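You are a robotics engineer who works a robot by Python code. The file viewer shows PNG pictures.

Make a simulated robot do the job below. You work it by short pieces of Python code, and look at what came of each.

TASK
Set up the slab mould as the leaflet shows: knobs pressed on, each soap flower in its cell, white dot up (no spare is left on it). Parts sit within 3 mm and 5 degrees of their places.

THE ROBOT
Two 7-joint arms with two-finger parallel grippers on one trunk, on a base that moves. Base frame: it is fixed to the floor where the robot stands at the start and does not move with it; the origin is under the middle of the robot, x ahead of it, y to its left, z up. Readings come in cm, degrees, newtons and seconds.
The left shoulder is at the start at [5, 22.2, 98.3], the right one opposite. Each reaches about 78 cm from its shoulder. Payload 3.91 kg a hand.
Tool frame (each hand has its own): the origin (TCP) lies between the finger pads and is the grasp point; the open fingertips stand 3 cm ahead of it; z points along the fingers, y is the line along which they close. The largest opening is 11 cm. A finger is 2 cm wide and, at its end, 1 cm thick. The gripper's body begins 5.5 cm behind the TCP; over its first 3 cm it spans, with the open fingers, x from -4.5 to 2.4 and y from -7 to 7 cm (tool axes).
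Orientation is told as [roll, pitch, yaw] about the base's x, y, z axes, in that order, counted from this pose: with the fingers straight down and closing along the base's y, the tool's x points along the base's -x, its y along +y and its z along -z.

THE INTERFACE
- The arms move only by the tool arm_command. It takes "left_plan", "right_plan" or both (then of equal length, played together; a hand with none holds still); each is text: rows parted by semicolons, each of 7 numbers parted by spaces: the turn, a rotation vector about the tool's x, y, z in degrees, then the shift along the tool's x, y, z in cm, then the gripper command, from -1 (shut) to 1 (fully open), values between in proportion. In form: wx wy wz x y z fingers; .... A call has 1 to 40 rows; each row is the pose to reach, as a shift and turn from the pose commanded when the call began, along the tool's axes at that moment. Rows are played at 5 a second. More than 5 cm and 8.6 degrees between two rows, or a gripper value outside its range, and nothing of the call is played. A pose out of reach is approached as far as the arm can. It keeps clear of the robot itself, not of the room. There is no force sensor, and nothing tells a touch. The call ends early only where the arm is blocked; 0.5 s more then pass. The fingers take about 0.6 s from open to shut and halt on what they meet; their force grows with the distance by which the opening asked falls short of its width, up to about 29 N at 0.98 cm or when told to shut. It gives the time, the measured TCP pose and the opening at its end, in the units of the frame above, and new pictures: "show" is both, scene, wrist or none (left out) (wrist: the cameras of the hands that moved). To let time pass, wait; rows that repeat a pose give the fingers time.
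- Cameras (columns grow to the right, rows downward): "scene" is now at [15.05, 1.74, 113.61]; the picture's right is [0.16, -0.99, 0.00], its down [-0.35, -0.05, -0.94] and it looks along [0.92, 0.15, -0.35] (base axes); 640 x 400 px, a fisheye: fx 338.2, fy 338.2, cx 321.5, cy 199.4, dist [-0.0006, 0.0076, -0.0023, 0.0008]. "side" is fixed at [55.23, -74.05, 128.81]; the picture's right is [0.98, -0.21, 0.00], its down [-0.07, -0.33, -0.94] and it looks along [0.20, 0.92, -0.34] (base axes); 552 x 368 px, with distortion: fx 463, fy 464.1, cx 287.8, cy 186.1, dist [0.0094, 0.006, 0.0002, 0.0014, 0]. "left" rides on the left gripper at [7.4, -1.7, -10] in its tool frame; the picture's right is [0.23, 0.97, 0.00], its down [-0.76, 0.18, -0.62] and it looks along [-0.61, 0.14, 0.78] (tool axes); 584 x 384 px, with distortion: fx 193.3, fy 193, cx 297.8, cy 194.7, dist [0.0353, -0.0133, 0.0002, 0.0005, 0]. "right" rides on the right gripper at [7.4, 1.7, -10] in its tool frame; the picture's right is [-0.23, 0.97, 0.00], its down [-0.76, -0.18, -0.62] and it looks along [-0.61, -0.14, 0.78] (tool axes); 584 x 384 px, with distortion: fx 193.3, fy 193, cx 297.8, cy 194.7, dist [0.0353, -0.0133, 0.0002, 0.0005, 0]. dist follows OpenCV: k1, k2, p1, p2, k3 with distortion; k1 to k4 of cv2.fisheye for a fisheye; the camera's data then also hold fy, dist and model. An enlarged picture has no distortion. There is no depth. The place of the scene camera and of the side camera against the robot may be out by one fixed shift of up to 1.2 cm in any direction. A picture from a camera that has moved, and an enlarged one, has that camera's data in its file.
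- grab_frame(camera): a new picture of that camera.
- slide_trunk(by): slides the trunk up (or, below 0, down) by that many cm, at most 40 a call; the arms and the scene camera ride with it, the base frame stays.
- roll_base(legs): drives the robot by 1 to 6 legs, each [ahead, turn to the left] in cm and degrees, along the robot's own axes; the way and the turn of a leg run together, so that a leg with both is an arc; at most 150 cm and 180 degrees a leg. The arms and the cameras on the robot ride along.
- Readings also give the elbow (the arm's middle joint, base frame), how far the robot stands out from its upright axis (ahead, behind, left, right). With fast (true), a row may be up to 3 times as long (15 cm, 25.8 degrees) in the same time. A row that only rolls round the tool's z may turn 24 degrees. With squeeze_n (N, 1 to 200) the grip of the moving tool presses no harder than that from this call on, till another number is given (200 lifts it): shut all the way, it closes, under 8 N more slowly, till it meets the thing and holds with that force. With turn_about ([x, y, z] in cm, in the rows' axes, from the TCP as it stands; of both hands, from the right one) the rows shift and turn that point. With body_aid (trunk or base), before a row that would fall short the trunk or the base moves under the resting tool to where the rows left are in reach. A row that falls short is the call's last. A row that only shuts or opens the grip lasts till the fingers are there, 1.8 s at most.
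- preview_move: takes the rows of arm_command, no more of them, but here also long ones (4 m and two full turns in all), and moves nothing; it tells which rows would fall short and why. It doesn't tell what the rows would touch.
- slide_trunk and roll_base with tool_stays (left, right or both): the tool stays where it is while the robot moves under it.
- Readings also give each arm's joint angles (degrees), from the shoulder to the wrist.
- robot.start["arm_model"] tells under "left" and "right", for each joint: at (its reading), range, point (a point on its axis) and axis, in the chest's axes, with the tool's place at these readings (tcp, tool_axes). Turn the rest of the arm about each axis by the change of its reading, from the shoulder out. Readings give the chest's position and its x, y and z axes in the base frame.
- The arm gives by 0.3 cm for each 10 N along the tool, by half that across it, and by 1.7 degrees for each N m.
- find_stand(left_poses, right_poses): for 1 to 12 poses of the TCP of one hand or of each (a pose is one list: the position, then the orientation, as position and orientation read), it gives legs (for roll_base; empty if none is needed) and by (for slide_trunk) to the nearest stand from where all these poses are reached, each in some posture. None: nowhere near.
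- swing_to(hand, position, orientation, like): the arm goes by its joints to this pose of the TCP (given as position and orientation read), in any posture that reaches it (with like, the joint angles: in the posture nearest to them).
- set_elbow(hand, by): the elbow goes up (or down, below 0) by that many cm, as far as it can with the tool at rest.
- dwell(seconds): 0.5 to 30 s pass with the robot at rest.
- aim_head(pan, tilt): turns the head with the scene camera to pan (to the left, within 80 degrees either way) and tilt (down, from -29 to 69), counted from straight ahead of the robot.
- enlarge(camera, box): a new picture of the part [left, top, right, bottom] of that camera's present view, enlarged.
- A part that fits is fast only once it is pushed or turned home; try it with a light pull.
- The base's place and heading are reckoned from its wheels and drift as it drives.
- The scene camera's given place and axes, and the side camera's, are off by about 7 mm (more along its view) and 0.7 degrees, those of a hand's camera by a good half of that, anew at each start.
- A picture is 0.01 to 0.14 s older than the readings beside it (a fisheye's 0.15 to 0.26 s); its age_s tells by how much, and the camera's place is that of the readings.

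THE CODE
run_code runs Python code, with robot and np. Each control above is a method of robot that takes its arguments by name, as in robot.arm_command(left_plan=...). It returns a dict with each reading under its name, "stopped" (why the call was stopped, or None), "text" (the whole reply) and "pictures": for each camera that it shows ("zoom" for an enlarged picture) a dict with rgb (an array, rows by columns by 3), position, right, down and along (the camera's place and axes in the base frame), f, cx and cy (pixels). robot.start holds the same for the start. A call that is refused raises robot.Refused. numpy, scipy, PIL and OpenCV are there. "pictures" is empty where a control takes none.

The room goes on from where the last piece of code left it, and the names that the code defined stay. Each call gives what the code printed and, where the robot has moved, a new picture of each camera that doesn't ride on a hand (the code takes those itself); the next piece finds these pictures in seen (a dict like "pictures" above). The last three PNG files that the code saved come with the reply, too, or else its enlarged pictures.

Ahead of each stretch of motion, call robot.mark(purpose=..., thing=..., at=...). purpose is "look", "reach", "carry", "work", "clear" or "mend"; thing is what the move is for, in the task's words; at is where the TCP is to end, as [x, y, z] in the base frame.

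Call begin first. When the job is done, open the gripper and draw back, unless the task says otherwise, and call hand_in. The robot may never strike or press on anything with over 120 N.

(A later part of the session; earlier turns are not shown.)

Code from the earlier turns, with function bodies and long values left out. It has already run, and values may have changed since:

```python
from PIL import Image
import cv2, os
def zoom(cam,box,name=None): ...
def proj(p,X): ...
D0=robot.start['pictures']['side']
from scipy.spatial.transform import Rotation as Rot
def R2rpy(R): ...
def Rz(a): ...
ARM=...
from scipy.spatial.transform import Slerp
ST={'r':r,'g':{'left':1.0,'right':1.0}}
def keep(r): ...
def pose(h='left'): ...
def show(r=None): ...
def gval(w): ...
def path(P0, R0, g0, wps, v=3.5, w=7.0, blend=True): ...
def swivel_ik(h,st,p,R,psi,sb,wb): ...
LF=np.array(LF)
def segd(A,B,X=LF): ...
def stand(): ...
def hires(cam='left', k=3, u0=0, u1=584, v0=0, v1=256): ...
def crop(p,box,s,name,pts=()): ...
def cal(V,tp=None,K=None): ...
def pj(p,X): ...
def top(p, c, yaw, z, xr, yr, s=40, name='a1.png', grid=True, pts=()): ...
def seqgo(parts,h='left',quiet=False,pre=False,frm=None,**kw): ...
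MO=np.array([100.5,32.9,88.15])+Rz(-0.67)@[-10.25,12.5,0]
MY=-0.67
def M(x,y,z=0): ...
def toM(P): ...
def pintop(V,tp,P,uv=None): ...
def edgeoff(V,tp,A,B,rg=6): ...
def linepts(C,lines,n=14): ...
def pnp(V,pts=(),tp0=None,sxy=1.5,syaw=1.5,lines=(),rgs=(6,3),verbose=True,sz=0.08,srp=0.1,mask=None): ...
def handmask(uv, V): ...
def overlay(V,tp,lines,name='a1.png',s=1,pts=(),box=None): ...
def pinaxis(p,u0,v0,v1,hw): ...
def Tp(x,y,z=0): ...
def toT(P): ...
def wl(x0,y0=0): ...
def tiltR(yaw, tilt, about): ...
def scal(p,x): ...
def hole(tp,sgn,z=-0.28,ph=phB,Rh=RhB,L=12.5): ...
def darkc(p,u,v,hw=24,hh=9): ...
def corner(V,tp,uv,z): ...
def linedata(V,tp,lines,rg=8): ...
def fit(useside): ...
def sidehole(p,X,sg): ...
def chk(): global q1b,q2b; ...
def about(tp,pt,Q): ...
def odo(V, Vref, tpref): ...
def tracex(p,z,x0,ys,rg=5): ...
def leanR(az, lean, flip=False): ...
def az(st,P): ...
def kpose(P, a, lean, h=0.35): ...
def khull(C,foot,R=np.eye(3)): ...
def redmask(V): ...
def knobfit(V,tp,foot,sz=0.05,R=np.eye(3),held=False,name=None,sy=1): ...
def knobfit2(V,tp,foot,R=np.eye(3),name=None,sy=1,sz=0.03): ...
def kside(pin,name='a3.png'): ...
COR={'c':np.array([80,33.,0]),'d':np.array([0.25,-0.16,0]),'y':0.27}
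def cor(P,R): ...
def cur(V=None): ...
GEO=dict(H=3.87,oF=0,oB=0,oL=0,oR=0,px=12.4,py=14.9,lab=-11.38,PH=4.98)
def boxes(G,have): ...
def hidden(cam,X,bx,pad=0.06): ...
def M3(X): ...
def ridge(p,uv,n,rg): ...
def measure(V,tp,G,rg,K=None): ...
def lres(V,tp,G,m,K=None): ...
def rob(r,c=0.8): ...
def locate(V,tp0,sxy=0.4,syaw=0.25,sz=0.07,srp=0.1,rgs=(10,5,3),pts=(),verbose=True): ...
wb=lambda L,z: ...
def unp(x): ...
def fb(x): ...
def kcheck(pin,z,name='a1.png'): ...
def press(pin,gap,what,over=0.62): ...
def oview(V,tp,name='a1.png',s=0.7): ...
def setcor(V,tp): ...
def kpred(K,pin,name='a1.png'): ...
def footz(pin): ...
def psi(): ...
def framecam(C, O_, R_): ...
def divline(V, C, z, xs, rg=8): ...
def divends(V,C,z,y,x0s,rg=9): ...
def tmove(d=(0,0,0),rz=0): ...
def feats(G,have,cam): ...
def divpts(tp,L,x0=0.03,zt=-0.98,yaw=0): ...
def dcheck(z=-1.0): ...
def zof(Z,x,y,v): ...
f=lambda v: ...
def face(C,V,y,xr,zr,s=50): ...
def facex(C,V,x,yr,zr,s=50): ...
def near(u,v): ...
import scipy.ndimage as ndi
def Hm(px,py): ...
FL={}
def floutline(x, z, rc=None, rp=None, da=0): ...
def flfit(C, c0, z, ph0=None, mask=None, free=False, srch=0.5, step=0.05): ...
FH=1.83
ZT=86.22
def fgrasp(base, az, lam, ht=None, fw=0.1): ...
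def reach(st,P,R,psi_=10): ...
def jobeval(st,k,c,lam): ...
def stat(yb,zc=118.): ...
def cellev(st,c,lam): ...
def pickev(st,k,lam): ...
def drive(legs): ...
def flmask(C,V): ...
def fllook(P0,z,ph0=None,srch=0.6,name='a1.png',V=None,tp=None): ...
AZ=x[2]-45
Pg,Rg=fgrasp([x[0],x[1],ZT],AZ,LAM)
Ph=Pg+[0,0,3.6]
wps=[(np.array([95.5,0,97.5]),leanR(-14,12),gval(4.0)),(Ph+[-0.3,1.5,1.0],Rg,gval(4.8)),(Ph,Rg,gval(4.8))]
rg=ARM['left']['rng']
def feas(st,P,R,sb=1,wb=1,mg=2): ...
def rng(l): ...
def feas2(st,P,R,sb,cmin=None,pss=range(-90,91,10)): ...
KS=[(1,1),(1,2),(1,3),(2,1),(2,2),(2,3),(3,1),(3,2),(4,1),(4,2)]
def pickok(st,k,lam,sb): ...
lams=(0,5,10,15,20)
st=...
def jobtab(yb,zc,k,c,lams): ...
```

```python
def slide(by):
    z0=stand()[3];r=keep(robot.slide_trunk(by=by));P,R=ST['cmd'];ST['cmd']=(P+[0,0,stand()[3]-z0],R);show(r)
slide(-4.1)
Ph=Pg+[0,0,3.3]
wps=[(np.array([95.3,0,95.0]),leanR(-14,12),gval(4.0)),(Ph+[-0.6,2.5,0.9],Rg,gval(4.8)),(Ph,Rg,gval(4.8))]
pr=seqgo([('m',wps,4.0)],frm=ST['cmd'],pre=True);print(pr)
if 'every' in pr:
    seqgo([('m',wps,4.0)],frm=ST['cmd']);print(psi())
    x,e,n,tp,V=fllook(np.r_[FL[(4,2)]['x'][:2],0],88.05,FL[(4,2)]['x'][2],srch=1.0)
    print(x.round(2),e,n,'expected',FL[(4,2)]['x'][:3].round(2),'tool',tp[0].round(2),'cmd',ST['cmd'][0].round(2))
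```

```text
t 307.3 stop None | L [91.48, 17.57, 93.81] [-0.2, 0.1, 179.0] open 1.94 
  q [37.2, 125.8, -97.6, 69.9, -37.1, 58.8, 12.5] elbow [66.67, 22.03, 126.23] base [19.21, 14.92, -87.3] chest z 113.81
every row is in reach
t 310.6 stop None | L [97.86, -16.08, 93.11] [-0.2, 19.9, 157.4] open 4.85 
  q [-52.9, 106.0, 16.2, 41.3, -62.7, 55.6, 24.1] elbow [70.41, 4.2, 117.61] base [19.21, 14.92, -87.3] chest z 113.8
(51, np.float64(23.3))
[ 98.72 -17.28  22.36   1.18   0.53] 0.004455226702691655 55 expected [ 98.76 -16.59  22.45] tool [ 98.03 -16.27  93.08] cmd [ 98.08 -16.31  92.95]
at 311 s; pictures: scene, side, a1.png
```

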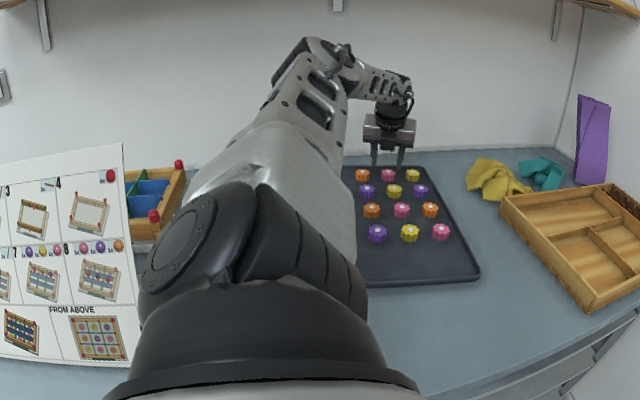

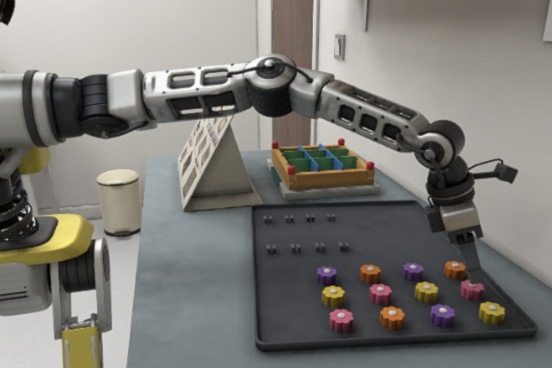

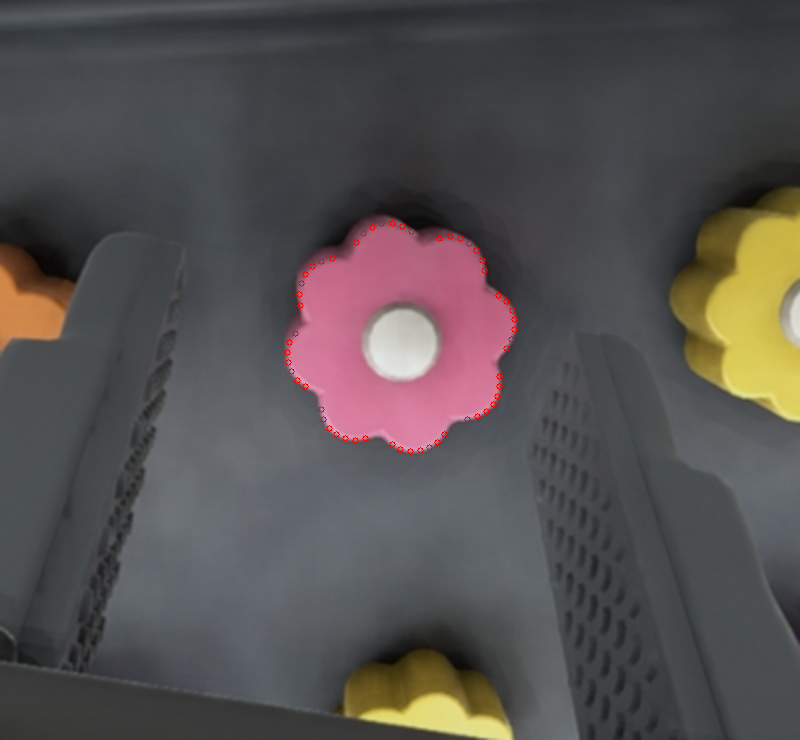

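```python
def refix(x,k):
    # the flower's known place tells how far the reckoning has drifted
    d=np.r_[FL[k]['x'][:2]-x[:2],0];COR['d']=COR['d']+d;ST['cmd']=(ST['cmd'][0]+d,ST['cmd'][1]);return d
def pick(k,x,tp,az,lam,col,dest,lift=4.0):
    az=az+((x[2]-az+22.5)%45-22.5)
    Pd,Rd=fgrasp([x[0],x[1],ZT],az,lam);d=Pd-tp[0];Q=Rd@tp[1].T
    refix(x,k);P,R=ST['cmd'];P=P+d;R=Q@R
    seqgo([('m',[(P+[0,0,max(2.1,0)],R,None),(P,R,gval(4.4))],1.2)],frm=ST['cmd'],quiet=True)
    seqgo([('g',-1,1)],frm=ST['cmd'],quiet=True,squeeze_n=15)
    ST['zg']=pose()[0][2];print('grip',ST['r']['left_opening'],'z',ST['zg'],'wanted',Pd[2].round(2))
    robot.mark(purpose='carry',thing=col+' soap flower',at=np.round(dest,1).tolist())
    if 2.8<ST['r']['left_opening']<3.5 and lift:
        seqgo([('m',[(P+[0,0,lift],R,-1)],1.6)],frm=ST['cmd'])
def inhand(V,lam,name='a1.png'):
    # the flower in a frame that rides with the tool: origin where its bottom centre should be, z up its axis
    P,R=fgrasp([0,0,0],0,lam);C=cal(V,(P,R));zt=FH-(ST['zg']-(P[2]+ZT))
    x,e,n=flfit(C,np.zeros(3),zt,0,flmask(C,V),srch=0.4)
    if name:
        X,b=floutline(x,zt);uv=pj(C,X[flmask(C,V)(X,b)]);c=pj(C,np.r_[x[:2],zt]).astype(int)
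        crop(V,(max(c[0]-200,0),max(c[1]-170,0),min(c[0]+200,V['rgb'].shape[1]),min(c[1]+200,V['rgb'].shape[0])),2,name,uv)
    print('in hand',x[:3].round(2),round(e,3),n,'top',round(zt,2))
    return R.T@(np.r_[x[:2],zt-FH]-P),x[2]
dest=fgrasp(M(6.37,7.87,0),MY,20)[0]
pick((4,2),x,tp,AZ,20,'pink',dest)
V=hires(u0=195,u1=390);V['open']=ST['r']['left_opening'];V['have']=''
ph,phs=inhand(V,20);print(ph,psi())
u,v=proj(D0,cur()[0]);zoom('side',[float(u-50),float(v-15),float(u+55),float(v+55)],'a2.png');
```

```text
grip 3.23 z 89.88 wanted 89.65
t 314.8 stop None | L [97.82, -16.64, 93.79] [0.1, 19.9, 157.4] open 3.23 
  q [-53.9, 107.6, 16.1, 39.7, -60.2, 56.4, 23.4] elbow [69.89, 3.38, 118.02] base [19.21, 14.92, -87.3] chest z 113.8
in hand [ 0.01 -0.01 -0.22] 0.005 33 top 1.6
[-0.554  0.013  3.693] (48, np.float64(24.0))
at 315 s; pictures: scene, side, a1.png, a2.png
```

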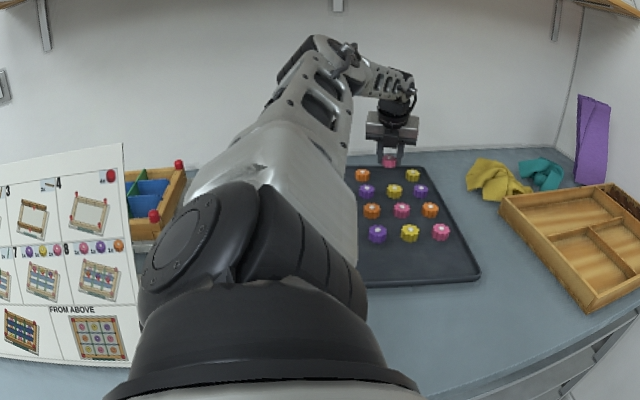

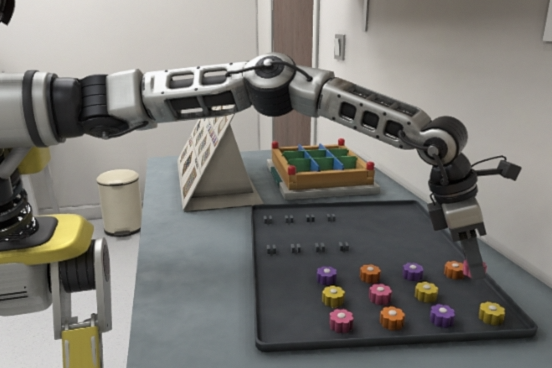

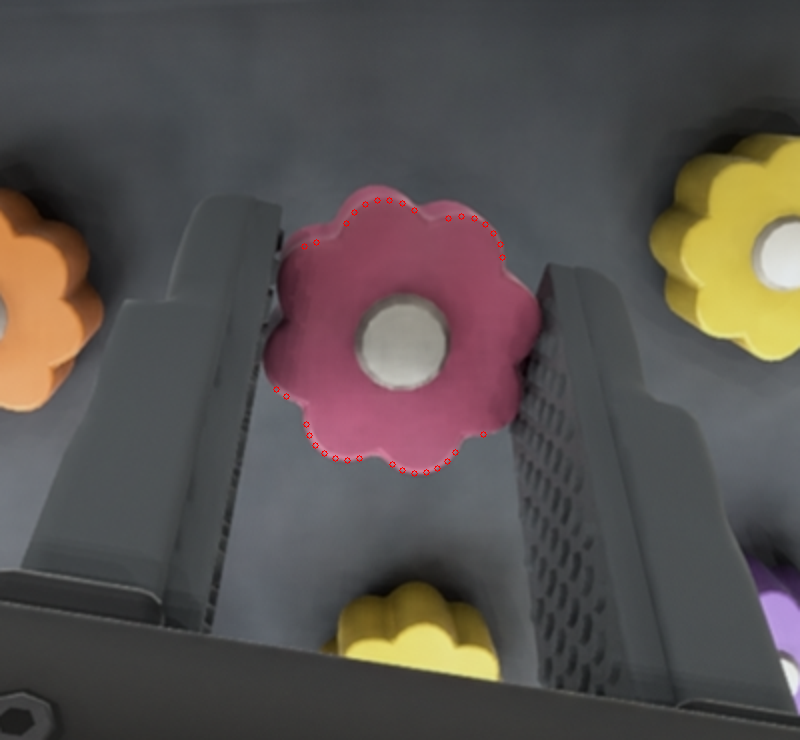

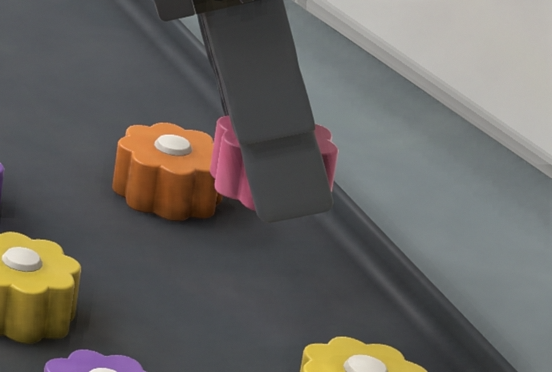

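```python
def tst():
    b=stand();p=cor(np.r_[b[:2],0],np.eye(3))[0];return (p[0],p[1],b[2]+COR['y'],b[3])
print(tst(),LF[0],LF[-1])
def cellpose(c,lam,h=0,ph=None):
    P,R=fgrasp(M(6.37*c[0],7.87*c[1],h),MY,lam)
    if ph is not None: P=M(6.37*c[0],7.87*c[1],h)-R@ph
    return P,R
Pc,Rc=cellpose((1,1),20,8.0,ph)
for dy in (-20,-28,-35):
    print(dy,[(ps,np.round(reach(tst(),Pc+[0.9,dy,0],Rc,ps),1).tolist()) for ps in (0,15,30,45,60)])
st2=(18.45,35,-86.9,113.8)
for h in (8,6,0):
    print('h',h,[(ps,np.round(reach(st2,*cellpose((1,1),20,h,ph),ps)[1],1)) for ps in (-30,-15,0,15,30,45)])
```

```text
(np.float64(19.31692863411412), np.float64(15.161239219496984), -87.15620367244433, 113.8) [52.76 28.27 87.1 ] [ 66.4  70.  113. ]
-20 [(0, [53.7, 13.2, 19.6]), (15, [53.7, 12.3, 15.7]), (30, [53.7, 11.2, 12.5]), (45, [53.7, 9.7, 10.1]), (60, [53.7, 7.8, 8.5])]
-28 [(0, [50.9, 16.3, 17.6]), (15, [50.9, 14.9, 14.8]), (30, [50.9, 13.2, 12.6]), (45, [50.9, 11.2, 11.0]), (60, [50.9, 8.9, 10.1])]
-35 [(0, [49.4, 19.5, 16.4]), (15, [49.4, 17.7, 15.2]), (30, [49.4, 15.4, 14.5]), (45, [49.4, 12.8, 14.1]), (60, [49.4, 9.8, 14.1])]
h 8 [(-30, np.float64(11.8)), (-15, np.float64(12.8)), (0, np.float64(12.7)), (15, np.float64(12.2)), (30, np.float64(11.1)), (45, np.float64(9.7))]
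h 6 [(-30, np.float64(11.0)), (-15, np.float64(11.8)), (0, np.float64(11.8)), (15, np.float64(11.1)), (30, np.float64(10.1)), (45, np.float64(8.5))]
h 0 [(-30, np.float64(8.1)), (-15, np.float64(8.9)), (0, np.float64(8.7)), (15, np.float64(8.0)), (30, np.float64(6.8)), (45, np.float64(5.1))]
at 315 s; pictures: none, as the robot has not moved
```

```python
Pe=Pc+[0.9,-20,0]
wps=[(np.array([97.2,-8,97.5]),leanR(-18,20),-1),(np.array([96.6,14,99.8]),leanR(-4,20),-1),(Pe,Rz(-0.5)@Rc,-1)]
pr=seqgo([('m',wps,3.5)],frm=ST['cmd'],pre=True);print(pr)
if 'every' in pr: seqgo([('m',wps,3.5)],frm=ST['cmd'])
print(psi())
V=hires();V.update(have='RLBF1234',box=((-2.6,1.8),(-1.7,1.7),(1.2,4.4)),open=ST['r']['left_opening']);V61=V
tp=locate(V,cur(V),sxy=.6,syaw=.5,rgs=(16,8,4,3));setcor(V,tp);print(tst(),ST['cmd'][0],tp[0])
oview(V,tp,'a1.png')
```

```text
every row is in reach
t 319.2 stop None | L [96.87, 32.99, 99.94] [0.0, 19.9, 178.7] open 3.23 
  q [60.6, 137.3, -105.0, 55.3, -49.5, 56.1, -4.6] elbow [62.26, 30.24, 123.69] base [19.21, 14.92, -87.3] chest z 113.79
(49, np.float64(9.4))
  Rs2:-0.6 Ro2:-1.4 Ls12:-0.1 Lo10:0.2 Lb9:1.3 Bs14:0.1 Bo16:-0.3 Bi13:0.5 pB16:-0.3 pR3:0.7 Lg6:-0.9 | shift [ 0.04 -0.13  0.05  0.05 -0.04  0.06] sd [0.02 0.04 0.05] M [  6.67 -12.15  11.78]
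cor [0.1   0.311 0.   ] 0.2
(np.float64(19.373824637164205), np.float64(14.95982664383678), -87.10006583192572, 113.79) [97.016 33.336 99.76 ] [96.924 33.289 99.876]
at 319 s; pictures: scene, side, a1.png
```

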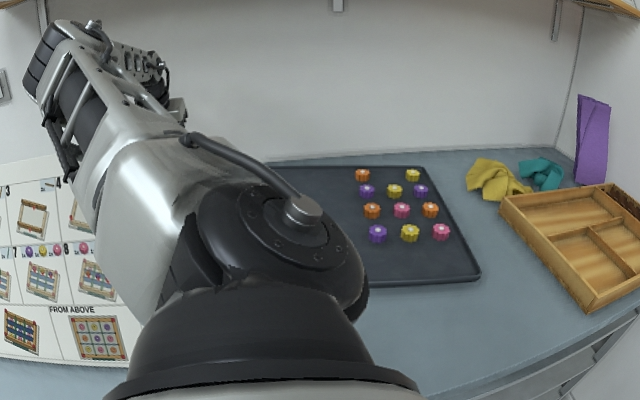

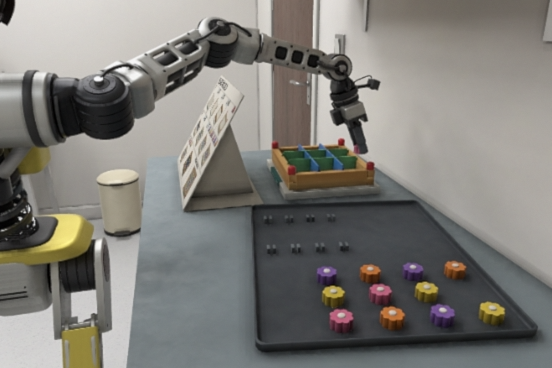

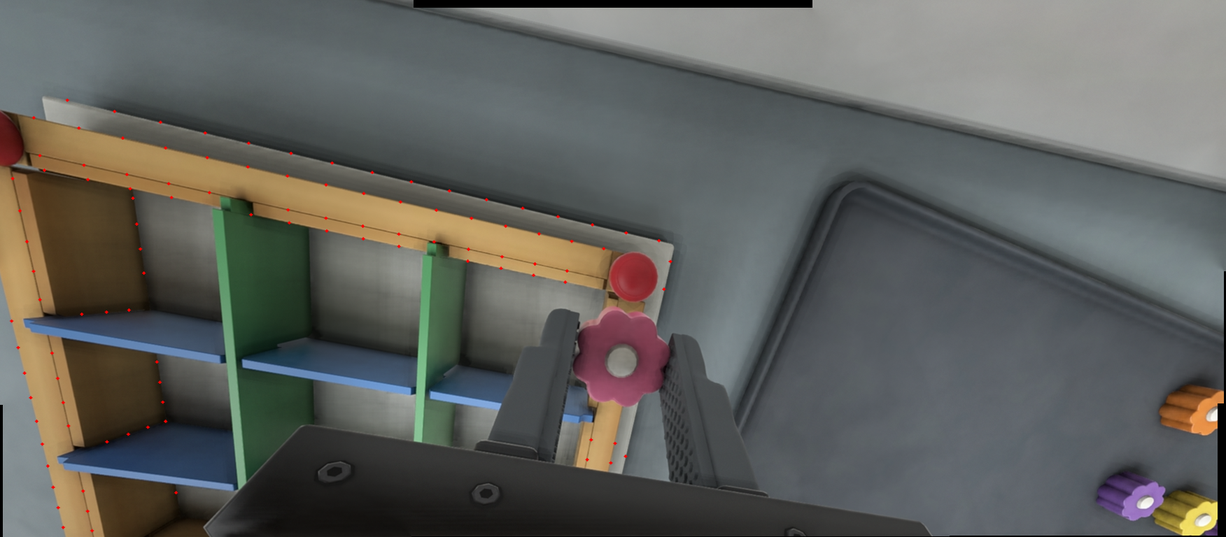

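```python
keep(robot.set_elbow(hand='left',by=3.9));print(psi(),pose()[0])
if psi()[1]>11:
    drive([[-20,0.3]]);print(psi())
    V=hires();V.update(have='RLBF1234',box=((-2.6,1.8),(-1.7,1.7),(1.2,4.4)),open=ST['r']['left_opening']);V62=V
    tp=locate(V,cur(V),sxy=.6,syaw=.5,rgs=(16,8,4,3));setcor(V,tp);print(tst(),ST['cmd'][0],tp[0],R2rpy(tp[1]))
    ph,phs=inhand(V,20,None)
    oview(V,tp,'a1.png')
```

```text
(23, np.float64(11.8)) [96.87 32.97 99.92]
t 322.3 stop None | L [95.75, 53.29, 99.83] [0.0, 19.8, 179.0] open 3.23 
  q [44.2, 132.7, -117.8, 55.5, -17.2, 48.8, -17.9] elbow [63.04, 46.27, 127.05] base [18.08, 34.92, -86.9] chest z 113.96
(22, np.float64(11.9))
  Rs8:0.0 Ro9:-0.1 Rb7:-1.0 Ls3:-0.1 Lo7:0.3 Bs14:0.2 Bo16:-0.2 pB16:-0.3 pL8:0.0 Rg3:0.8 | shift [ 0.04 -0.22  0.05 -0.02 -0.03  0.04] sd [0.02 0.02 0.06] M [ 5.35  7.88 11.73]
cor [0.073 0.084 0.   ] 0.24
(np.float64(18.229339015885273), np.float64(34.682675118916436), -86.66320168408942, 113.96) [95.756 53.879 99.76 ] [95.838 53.338 99.826] [ -0.04   19.874 179.144]
in hand [ 0.02 -0.   -0.17] 0.005 32 top 1.6
at 322 s; pictures: scene, side, a1.png
```

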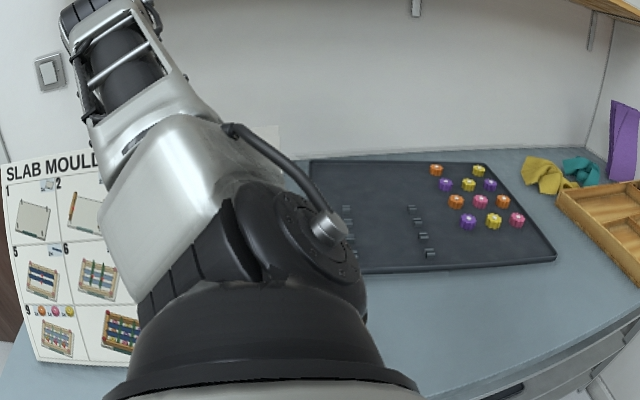

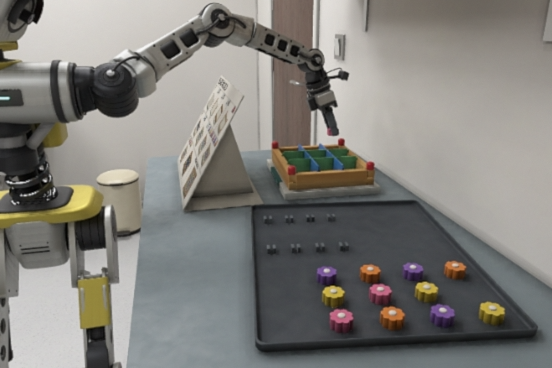

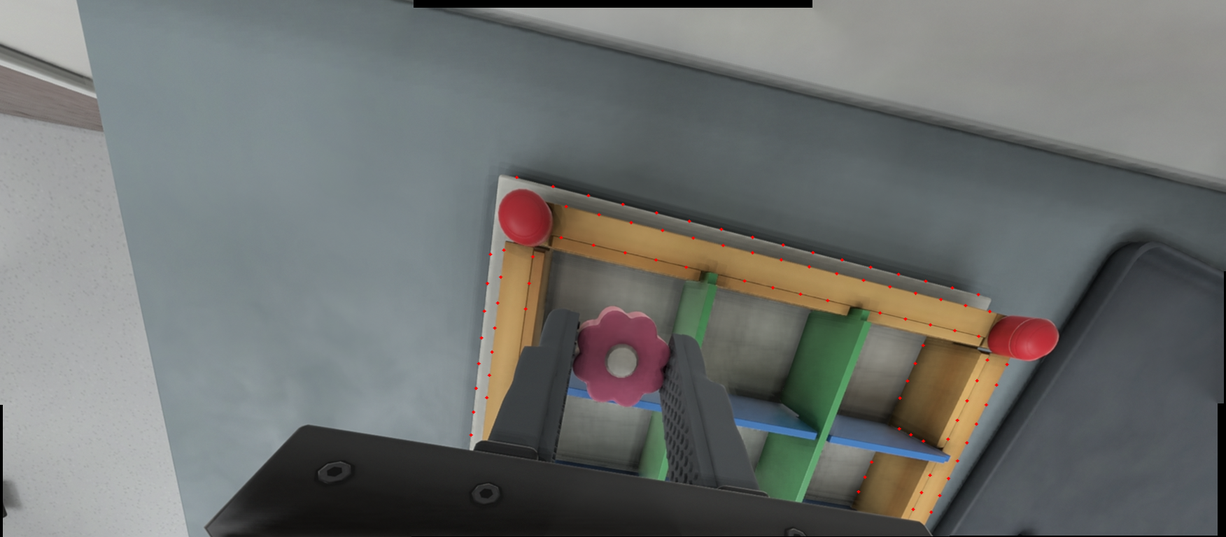

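```python
BOXF=((-2.6,1.8),(-1.7,1.7),(1.2,4.4))
def cellmeas(c,lam,ph=None,name='a1.png',**kw):
    V=hires();V.update(have='RLBF1234',box=BOXF,open=ST['r']['left_opening'])
    tp=locate(V,cur(V),**kw);setcor(V,tp)
    ph,phs=inhand(V,lam,None);F=toM(tp[0]+tp[1]@ph)
    print('flower off centre',(F-[6.37*c[0],7.87*c[1],0]).round(2),'rpy',R2rpy(tp[1]).round(1),'psi',psi())
    if name: oview(V,tp,name)
    ST['V']=V;ST['tp']=tp;ST['ph']=ph
    return tp,ph
def lower(c,lam,tp,ph,hs,v=1.3):
    ST['cmd']=tp
    seqgo([('m',[(*cellpose(c,lam,h,ph),-1) for h in hs],v)],frm=ST['cmd'],quiet=True)
lower((1,1),20,tp,ph,(6.0,1.0))
show()
tp,ph=cellmeas((1,1),20)
```

```text
t 324.2 stop None | L [96.1, 53.25, 92.83] [-0.1, 19.8, 178.9] open 3.23 
  q [53.5, 127.4, -126.3, 54.2, -17.9, 42.0, -18.5] elbow [64.34, 46.64, 122.84] base [18.08, 34.97, -86.9] chest z 113.96
  Rs5:0.0 Ro5:0.1 Rb5:-1.8 Ls5:-0.1 Lo6:0.7 Bs14:0.2 Bo16:-0.3 pB15:-0.5 pL6:-0.3 Rg3:1.1 | shift [-0.08  0.    0.04 -0.01 -0.06 -0.04] sd [0.01 0.01 0.05] M [5.65 7.91 4.74]
cor [-0.004  0.088  0.   ] 0.2
in hand [ 0.01  0.   -0.1 ] 0.004 32 top 1.6
flower off centre [0.01 0.05 1.08] rpy [ -0.1  19.9 179.1] psi (22, np.float64(7.7))
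at 324 s; pictures: scene, side, a1.png
```

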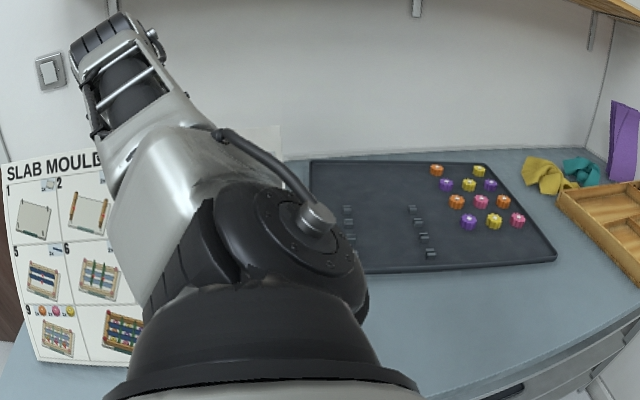

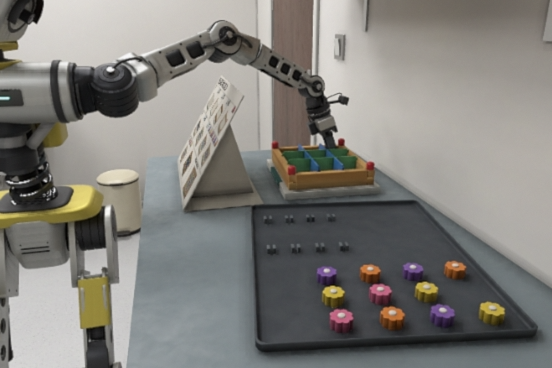

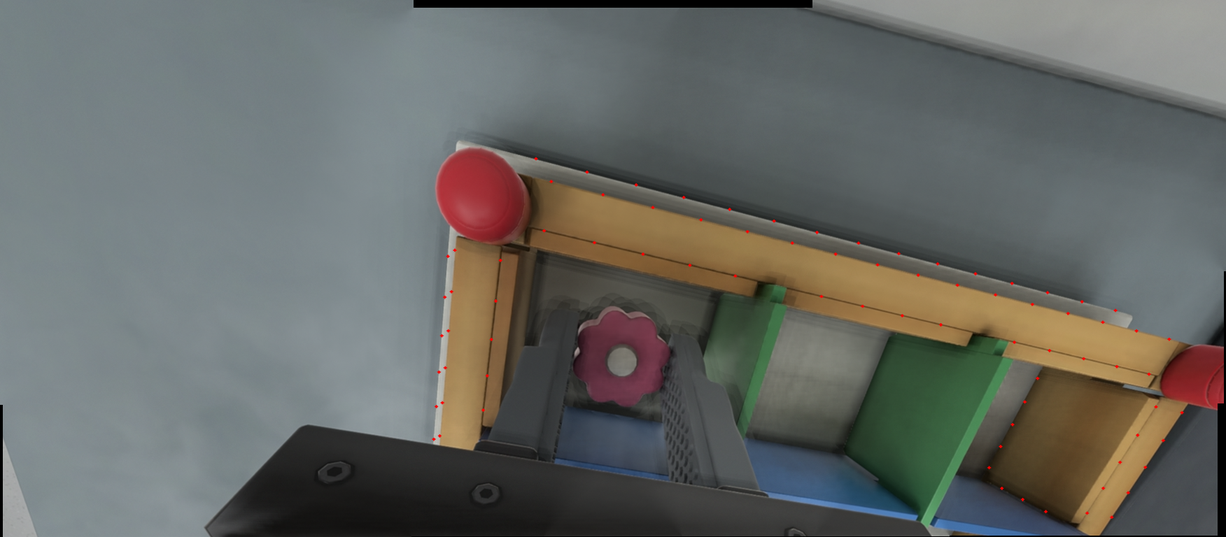

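```python
def setdown(c,lam,col,up=6.2):
    tp,ph=ST['tp'],ST['ph'];P,R=ST['cmd']
    d=M(6.37*c[0],7.87*c[1],-0.1)-(tp[0]+tp[1]@ph)
    if np.linalg.norm(d[:2])<0.06: d[:2]=0
    P=P+d
    seqgo([('m',[(P,R,-1)],0.6)],frm=ST['cmd'],quiet=True)
    print('down z',toM(cur()[0]+cur()[1]@ph).round(2),psi())
    robot.mark(purpose='clear',thing=col+' soap flower',at=(P+[0,0,up]).round(1).tolist())
    seqgo([('g',gval(3.75),2),('m',[(P+[0,0,up],R,None)],1.8)],frm=ST['cmd'])
def placed(cs,name='a1.png',V=None,tp=None):
    if V is None:
        V=hires();V.update(have='RLBF1234',box=None,open=ST['r']['left_opening'])
        tp=locate(V,cur(V));setcor(V,tp);ST['V']=V;ST['tp']=tp
    C=framecam(cal(V,tp),MO,Rz(MY));cam=C['position'];B=boxes(dict(GEO,_cam=cam),'RLBF1234');U=[]
    fm=flmask(C,V);mk=lambda X,b:fm(X,b)&~hidden(cam,X,B)
    for c in cs:
        c0=np.array([6.37*c[0],7.87*c[1],0]);X,b=floutline([c0[0],c0[1],0],FH);n0=mk(X,b).sum()
        if n0<14: print(c,'hidden');continue
        x,e,n=flfit(C,c0,FH,0,mk,srch=0.4);print(c,'off',(x[:2]-c0[:2]).round(2),'turn',x[2].round(1),'res',round(e,3),n)
        X,b=floutline(x,FH);U.append(pj(C,X[mk(X,b)]))
    if name:
        im=V['rgb'].copy()
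        for u,v in np.concatenate(U) if U else []: cv2.circle(im,(int(round(u*8)),int(round(v*8))),8,(0,255,255),-1,cv2.LINE_AA,3)
        Image.fromarray(im[:,350:1550]).save(name)
setdown((1,1),20,'pink')
placed([(1,1)])
```

```text
down z [ 6.46  7.97 -0.16] (21, np.float64(7.2))
t 327.5 stop None | L [96.11, 53.37, 97.77] [-0.1, 19.8, 178.9] open 3.72 
  q [47.1, 130.7, -120.2, 54.4, -17.5, 47.1, -18.1] elbow [63.54, 46.53, 125.22] base [18.22, 35.12, -87.1] chest z 113.96
  Rs7:0.1 Ro8:-0.0 Rb6:-1.2 Ls2:-0.1 Lo5:0.5 Bs14:0.2 Bo16:-0.2 pB16:-0.4 pL6:-0.2 Rg3:1.0 | shift [ 0.06 -0.01  0.03 -0.01 -0.04  0.02] sd [0.02 0.02 0.06] M [5.67 7.98 9.66]
cor [0.06  0.079 0.   ] 0.22
(1, 1) off [0.18 0.11] turn -0.6 res 0.015 55
at 328 s; pictures: scene, side, a1.png
```

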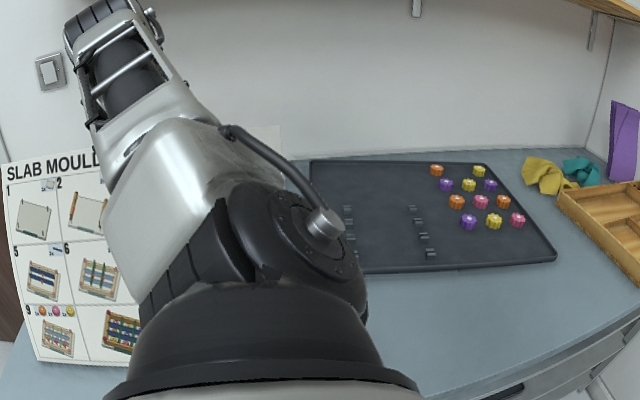

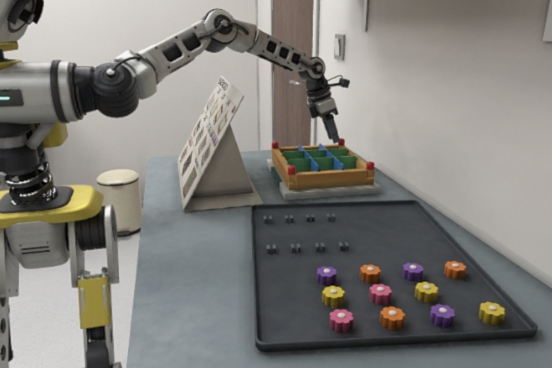

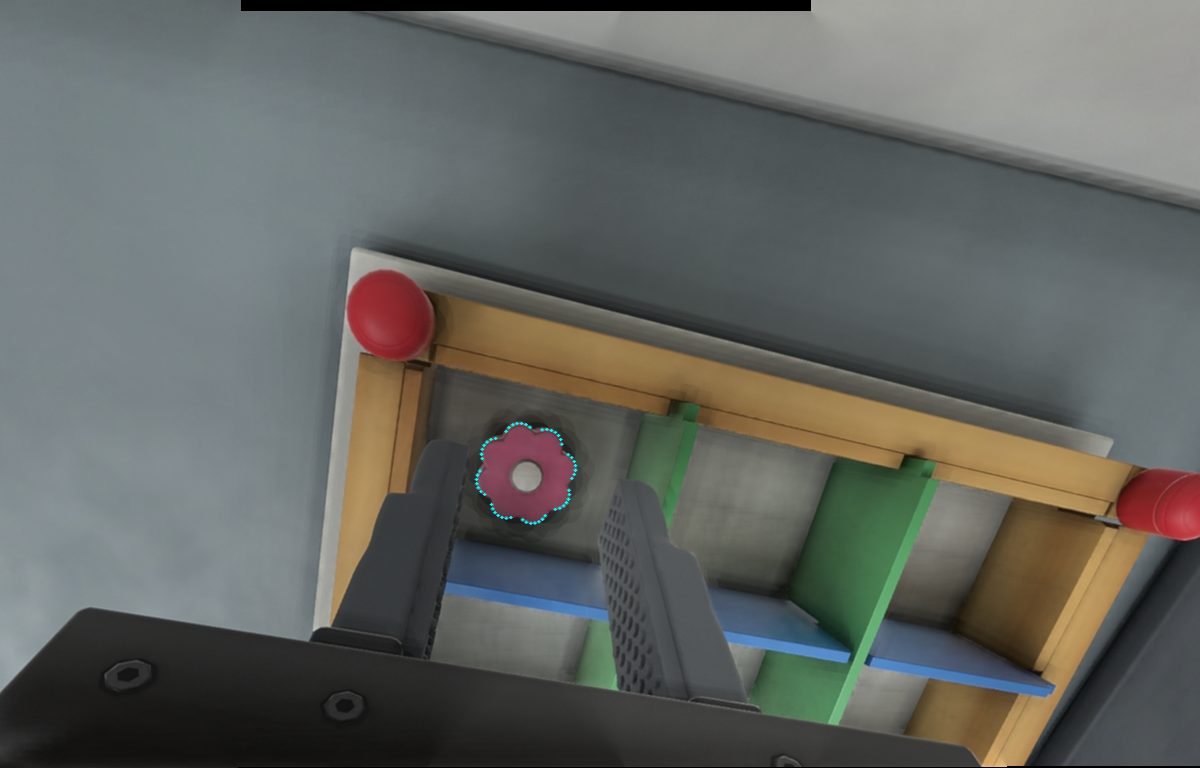

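```python
def dotfit(C,c0,z=1.9,name=None,s=100):
    im=top(C,c0,0,z,(-2.2,2.2),(-2.2,2.2),s,None).astype(np.float32)
    sat=(im.max(2)-im.min(2))/np.maximum(im.max(2),1);yy,xx=np.mgrid[:im.shape[0],:im.shape[1]];r=np.hypot(yy-2.2*s,xx-2.2*s)/s
    hi=np.median(sat[(r>1.0)&(r<1.2)]);lo=np.median(sat[r<0.25]);w=np.clip((hi-sat)/(hi-lo),0,1);m=(w>0.5)&(r<1.1)
    lab,n=ndi.label(m);m=ndi.binary_fill_holes(lab==lab[int(2.2*s),int(2.2*s)])
    cy,cx=ndi.center_of_mass(m)
    return np.array([c0[0]+2.2-cy/s,c0[1]+2.2-cx/s]),np.sqrt(m.sum()/np.pi)/s,im.astype(np.uint8)
V=ST['V'];tp=ST['tp'];C=framecam(cal(V,tp),MO,Rz(MY))
p,r_,im=dotfit(C,(6.37,7.87));print(p-[6.37,7.87],r_,C['position'])
Zc=hires(k=6,u0=250,u1=347,v0=125,v1=189);C2_=framecam(cal(Zc,tp),MO,Rz(MY));p,r_,im2=dotfit(C2_,(6.37,7.87));print(p-[6.37,7.87],r_)
print(flfit(C2_,np.array([6.5,7.95,0]),FH,0,None,free=True,srch=0.2))
_=top(C,(0,0),0,FH,(2,11.5),(2.5,13.5),90,'a1.png',pts=[(6.37,7.87)])
```

```text
[0.118 0.099] 0.5561490055774526 [ 9.117  9.564 21.671]
[0.123 0.088] 0.5645843781264657
(array([ 6.51 ,  7.951, -0.389,  1.18 ,  0.523]), 0.005456932418957258, 56)
at 328 s; pictures: a1.png
```

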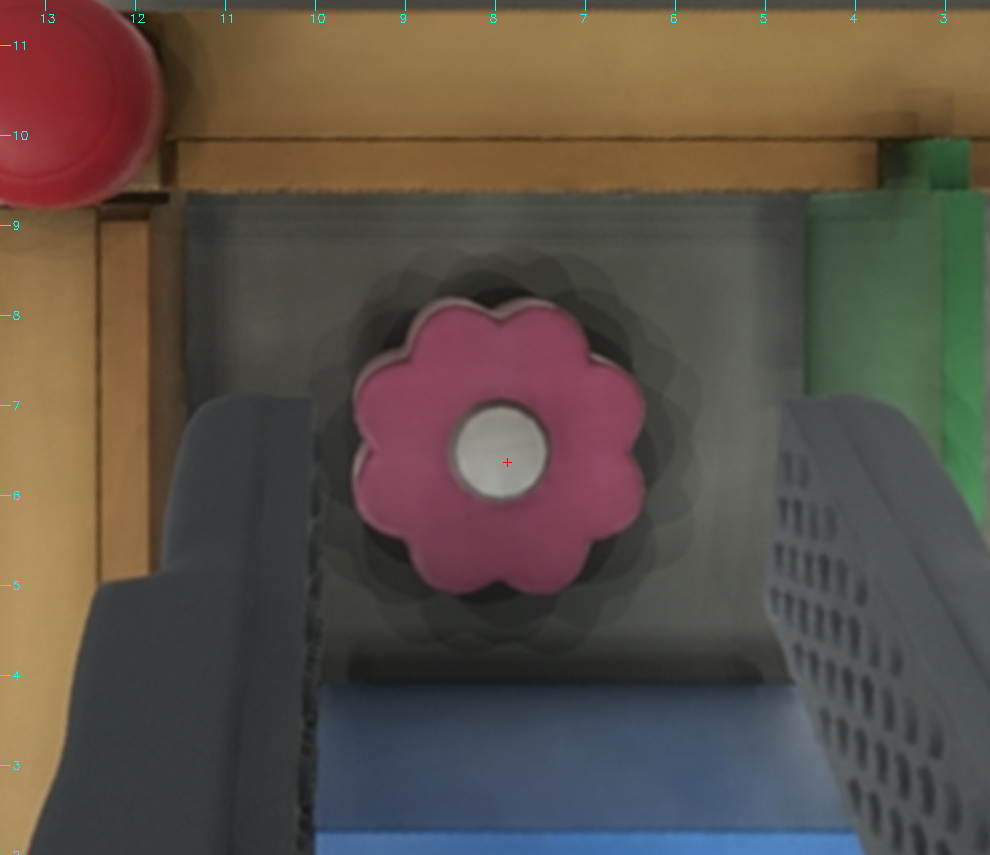

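```python
def gopick(k,lam,col,via,az=None,hov=3.3,run=True):
    x=FL[k]['x'];az=pickev(tst(),k,lam)[1] if az is None else az
    Pg,Rg=fgrasp([x[0],x[1],ZT],az,lam);Ph=Pg+[0,0,hov]
    P0,R0=ST['cmd'];sl=Slerp([0,1],Rot.from_matrix(np.array([R0,Rg])))
    back=(np.array(via[-1])-Ph);back[2]=0;back/=np.linalg.norm(back)
    wps=[(np.array(p,float),sl((i+1)/(len(via)+1)).as_matrix(),gval(4.3)) for i,p in enumerate(via)]+[(Ph+2.5*back+[0,0,1.0],Rg,gval(4.8)),(Ph,Rg,gval(4.8))]
    print('az',round(az,1),'grasp psi',rng(feas(tst(),Pg,Rg)),'D',round(reach(tst(),Pg,Rg)[0],1))
    pr=seqgo([('m',wps,4.2),('m',[(Pg,Rg,None)],1.5)],frm=ST['cmd'],pre=True);print(pr)
    if 'every' not in pr or not run: return
    robot.mark(purpose='reach',thing=col+' soap flower',at=Pg.round(1).tolist())
    seqgo([('m',wps,4.2)],frm=ST['cmd']);print(psi())
    xx,e,n,tp,V=fllook(np.r_[x[:2],0],88.05,x[2],srch=1.0)
    print(xx[:3].round(2),round(e,3),n,'expected',x[:3].round(2),'tool',tp[0].round(2),'cmd',ST['cmd'][0].round(2))
    ST['pk']=(k,xx,tp,az,lam,col)
ST['cmd']=ST['tp']
print(tst())
for l in (14,17,20): gopick((1,2),l,'yellow',[(92,34,98.3),(83,5,96.5)],run=False)
```

```text
(np.float64(18.34993232823777), np.float64(34.903567796975196), -86.88243886449426, 113.96)
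az -33.6 grasp psi 10..30 D 53.1
every row is in reach
az -33.6 grasp psi 15..40 D 52.1
every row is in reach
az -33.6 grasp psi 15..45 D 51.1
every row is in reach
at 328 s; pictures: scene, side
```

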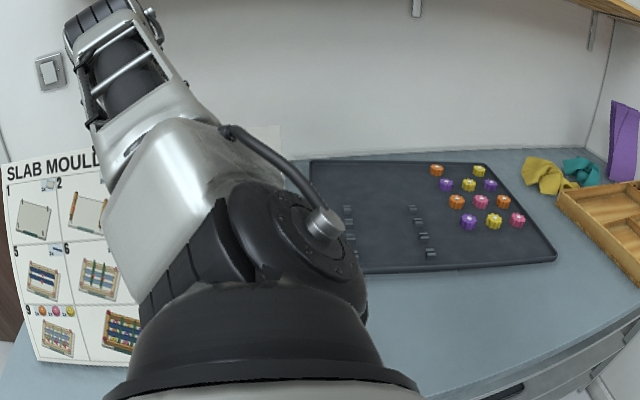

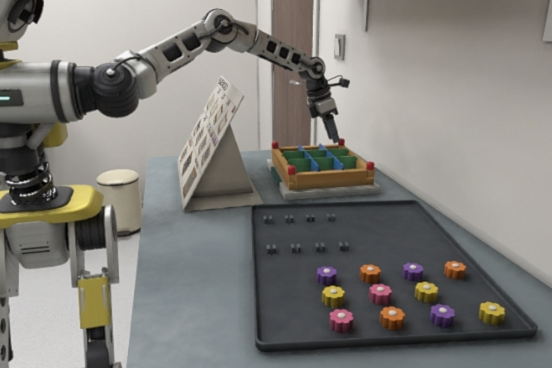

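```python
def clear(wps,pss=(20,35,50)):
    seq=path(*ST['cmd'],0,wps,6.0);return [(ps,round(min(reach(tst(),P,R,ps)[1] for P,R,g in seq),1)) for ps in pss]
print(clear([(np.array([92,34,98.3]),leanR(-11,19),0),(np.array([83,5,96.5]),leanR(-22,18),0),(np.array([76,-13.5,93]),leanR(-33,17),0)]))
gopick((1,2),17,'yellow',[(92,34,98.3),(83,5,96.5)])
```

```text
[(20, np.float64(11.5)), (35, np.float64(10.2)), (50, np.float64(8.4))]
az -33.6 grasp psi 15..40 D 52.1
every row is in reach
t 331.8 stop None | L [75.64, -13.99, 93.03] [0.2, 17.1, 146.4] open 4.78 
  q [-56.0, 138.6, 3.5, 62.7, -43.4, 45.3, 44.2] elbow [61.03, 12.49, 124.78] base [18.22, 35.12, -87.1] chest z 113.92
(24, np.float64(18.5))
[ 76.43 -14.37  11.32] 0.007 56 expected [ 76.47 -14.    11.37] tool [ 76.02 -13.99  93.03] cmd [ 75.98 -13.67  92.95]
at 332 s; pictures: scene, side, a1.png
```

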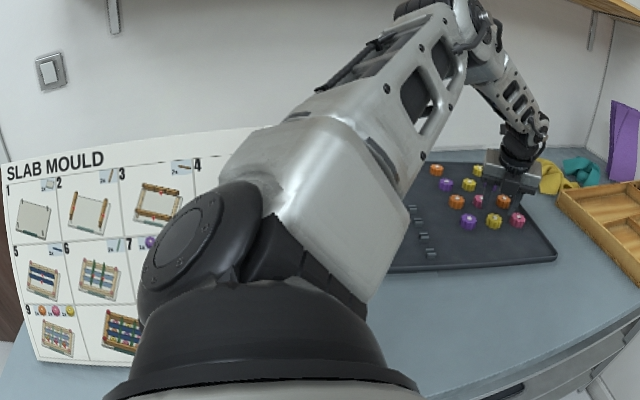

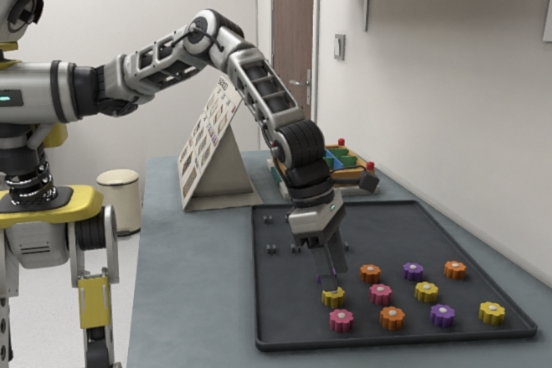

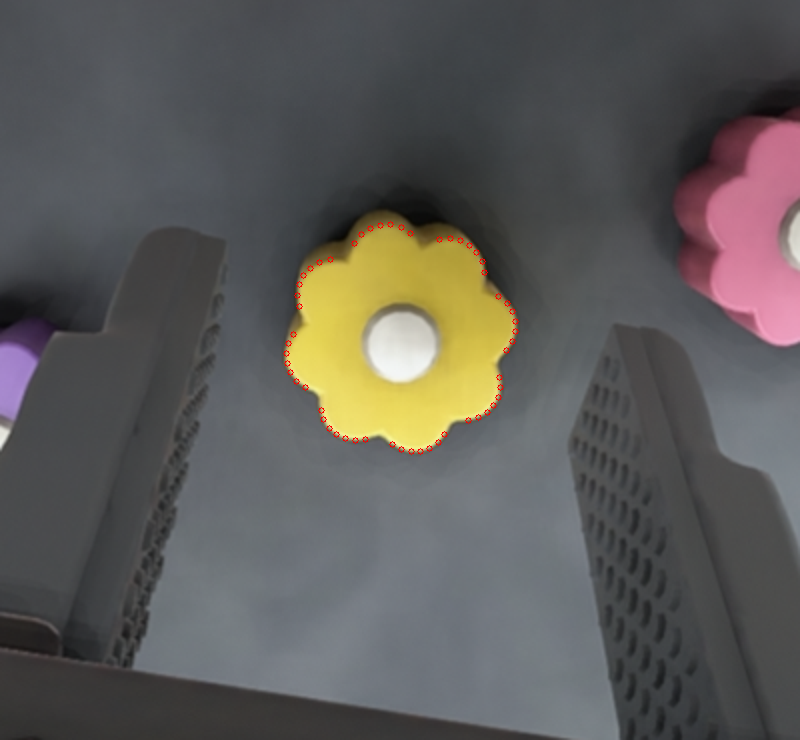

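```python
def grasp(c,fix=False):
    k,x,tp,az,lam,col=ST['pk']
    az=az+((x[2]-az+22.5)%45-22.5)
    Pd,Rd=fgrasp([x[0],x[1],ZT],az,lam);d=Pd-tp[0];Q=Rd@tp[1].T
    if fix: refix(x,k)
    P,R=ST['cmd'];P=P+d;R=Q@R
    seqgo([('m',[(P+[0,0,2.1],R,None),(P,R,gval(4.4))],1.2),('g',-1,1)],frm=ST['cmd'],quiet=True,squeeze_n=15)
    ST['zg']=pose()[0][2];print('grip',ST['r']['left_opening'],'z',ST['zg'],'wanted',Pd[2].round(2),'stop',ST['r']['stopped'],psi())
    V=hires(u0=195,u1=390);V['open']=ST['r']['left_opening'];V['have']=''
    ST['ph']=inhand(V,lam,None)[0]
    return 2.9<ST['r']['left_opening']<3.45
def gocell(c,via,hov=6.3):
    k,x,tp,az,lam,col=ST['pk'];P0,R0=ST['cmd'];Pc,Rc=cellpose(c,lam,hov,ST['ph'])
    sl=Slerp([0,1],Rot.from_matrix(np.array([R0,Rc])))
    back=(np.array(via[-1])-Pc);back[2]=0;back/=np.linalg.norm(back)
    wps=[(P0+[0,0,3.0],R0,-1)]+[(np.array(p,float),sl((i+1)/(len(via)+0.5)).as_matrix(),-1) for i,p in enumerate(via)]+[(Pc+2.5*back+[0,0,0.7],Rc,-1),(Pc,Rc,-1)]
    print(clear(wps));pr=seqgo([('m',wps,3.8),('m',[(*cellpose(c,lam,0,ST['ph']),None)],1.5)],frm=ST['cmd'],pre=True);print(pr)
    if 'every' not in pr: return
    robot.mark(purpose='carry',thing=col+' soap flower',at=cellpose(c,lam,0,ST['ph'])[0].round(1).tolist())
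    seqgo([('m',wps,3.8)],frm=ST['cmd'])
    tp,ph=cellmeas(c,lam)
    print('clearance at the bottom',round(reach(tst(),*cellpose(c,lam,0,ph),psi()[0])[1],1))
if grasp((1,0)): gocell((1,0),[(80,-4,96.5),(91.5,27,99.6)])
```

```text
grip 3.3 z 89.67 wanted 89.65 stop None (22, np.float64(18.4))
in hand [-0.06  0.   -0.27] 0.003 33 top 1.81
[(20, np.float64(12.4)), (35, np.float64(11.1)), (50, np.float64(9.3))]
every row is in reach
t 338.1 stop None | L [96.06, 45.45, 97.79] [0.2, 17.0, 179.3] open 3.24 
  q [45.8, 131.1, -104.7, 62.9, -38.4, 49.1, 2.4] elbow [63.44, 45.78, 125.95] base [18.22, 35.11, -87.1] chest z 113.91
  Rs7:0.2 Ro8:-0.1 Rb7:-0.8 Ls7:-0.1 Lo9:0.1 Lb8:0.8 Bs14:0.1 Bo16:-0.2 Bi16:0.4 pB16:-0.3 Rg3:1.0 Lg3:-1.4 | shift [-0.01 -0.   -0.    0.   -0.03 -0.1 ] sd [0.01 0.03 0.05] M [5.76 0.1  9.71]
cor [0.077 0.077 0.   ] 0.12
in hand [-0.06  0.01  0.21] 0.003 32 top 1.81
flower off centre [-0.07  0.11  6.26] rpy [  0.1  17.1 179.3] psi (35, np.float64(10.9))
clearance at the bottom 7.8
at 338 s; pictures: scene, side, a1.png
```

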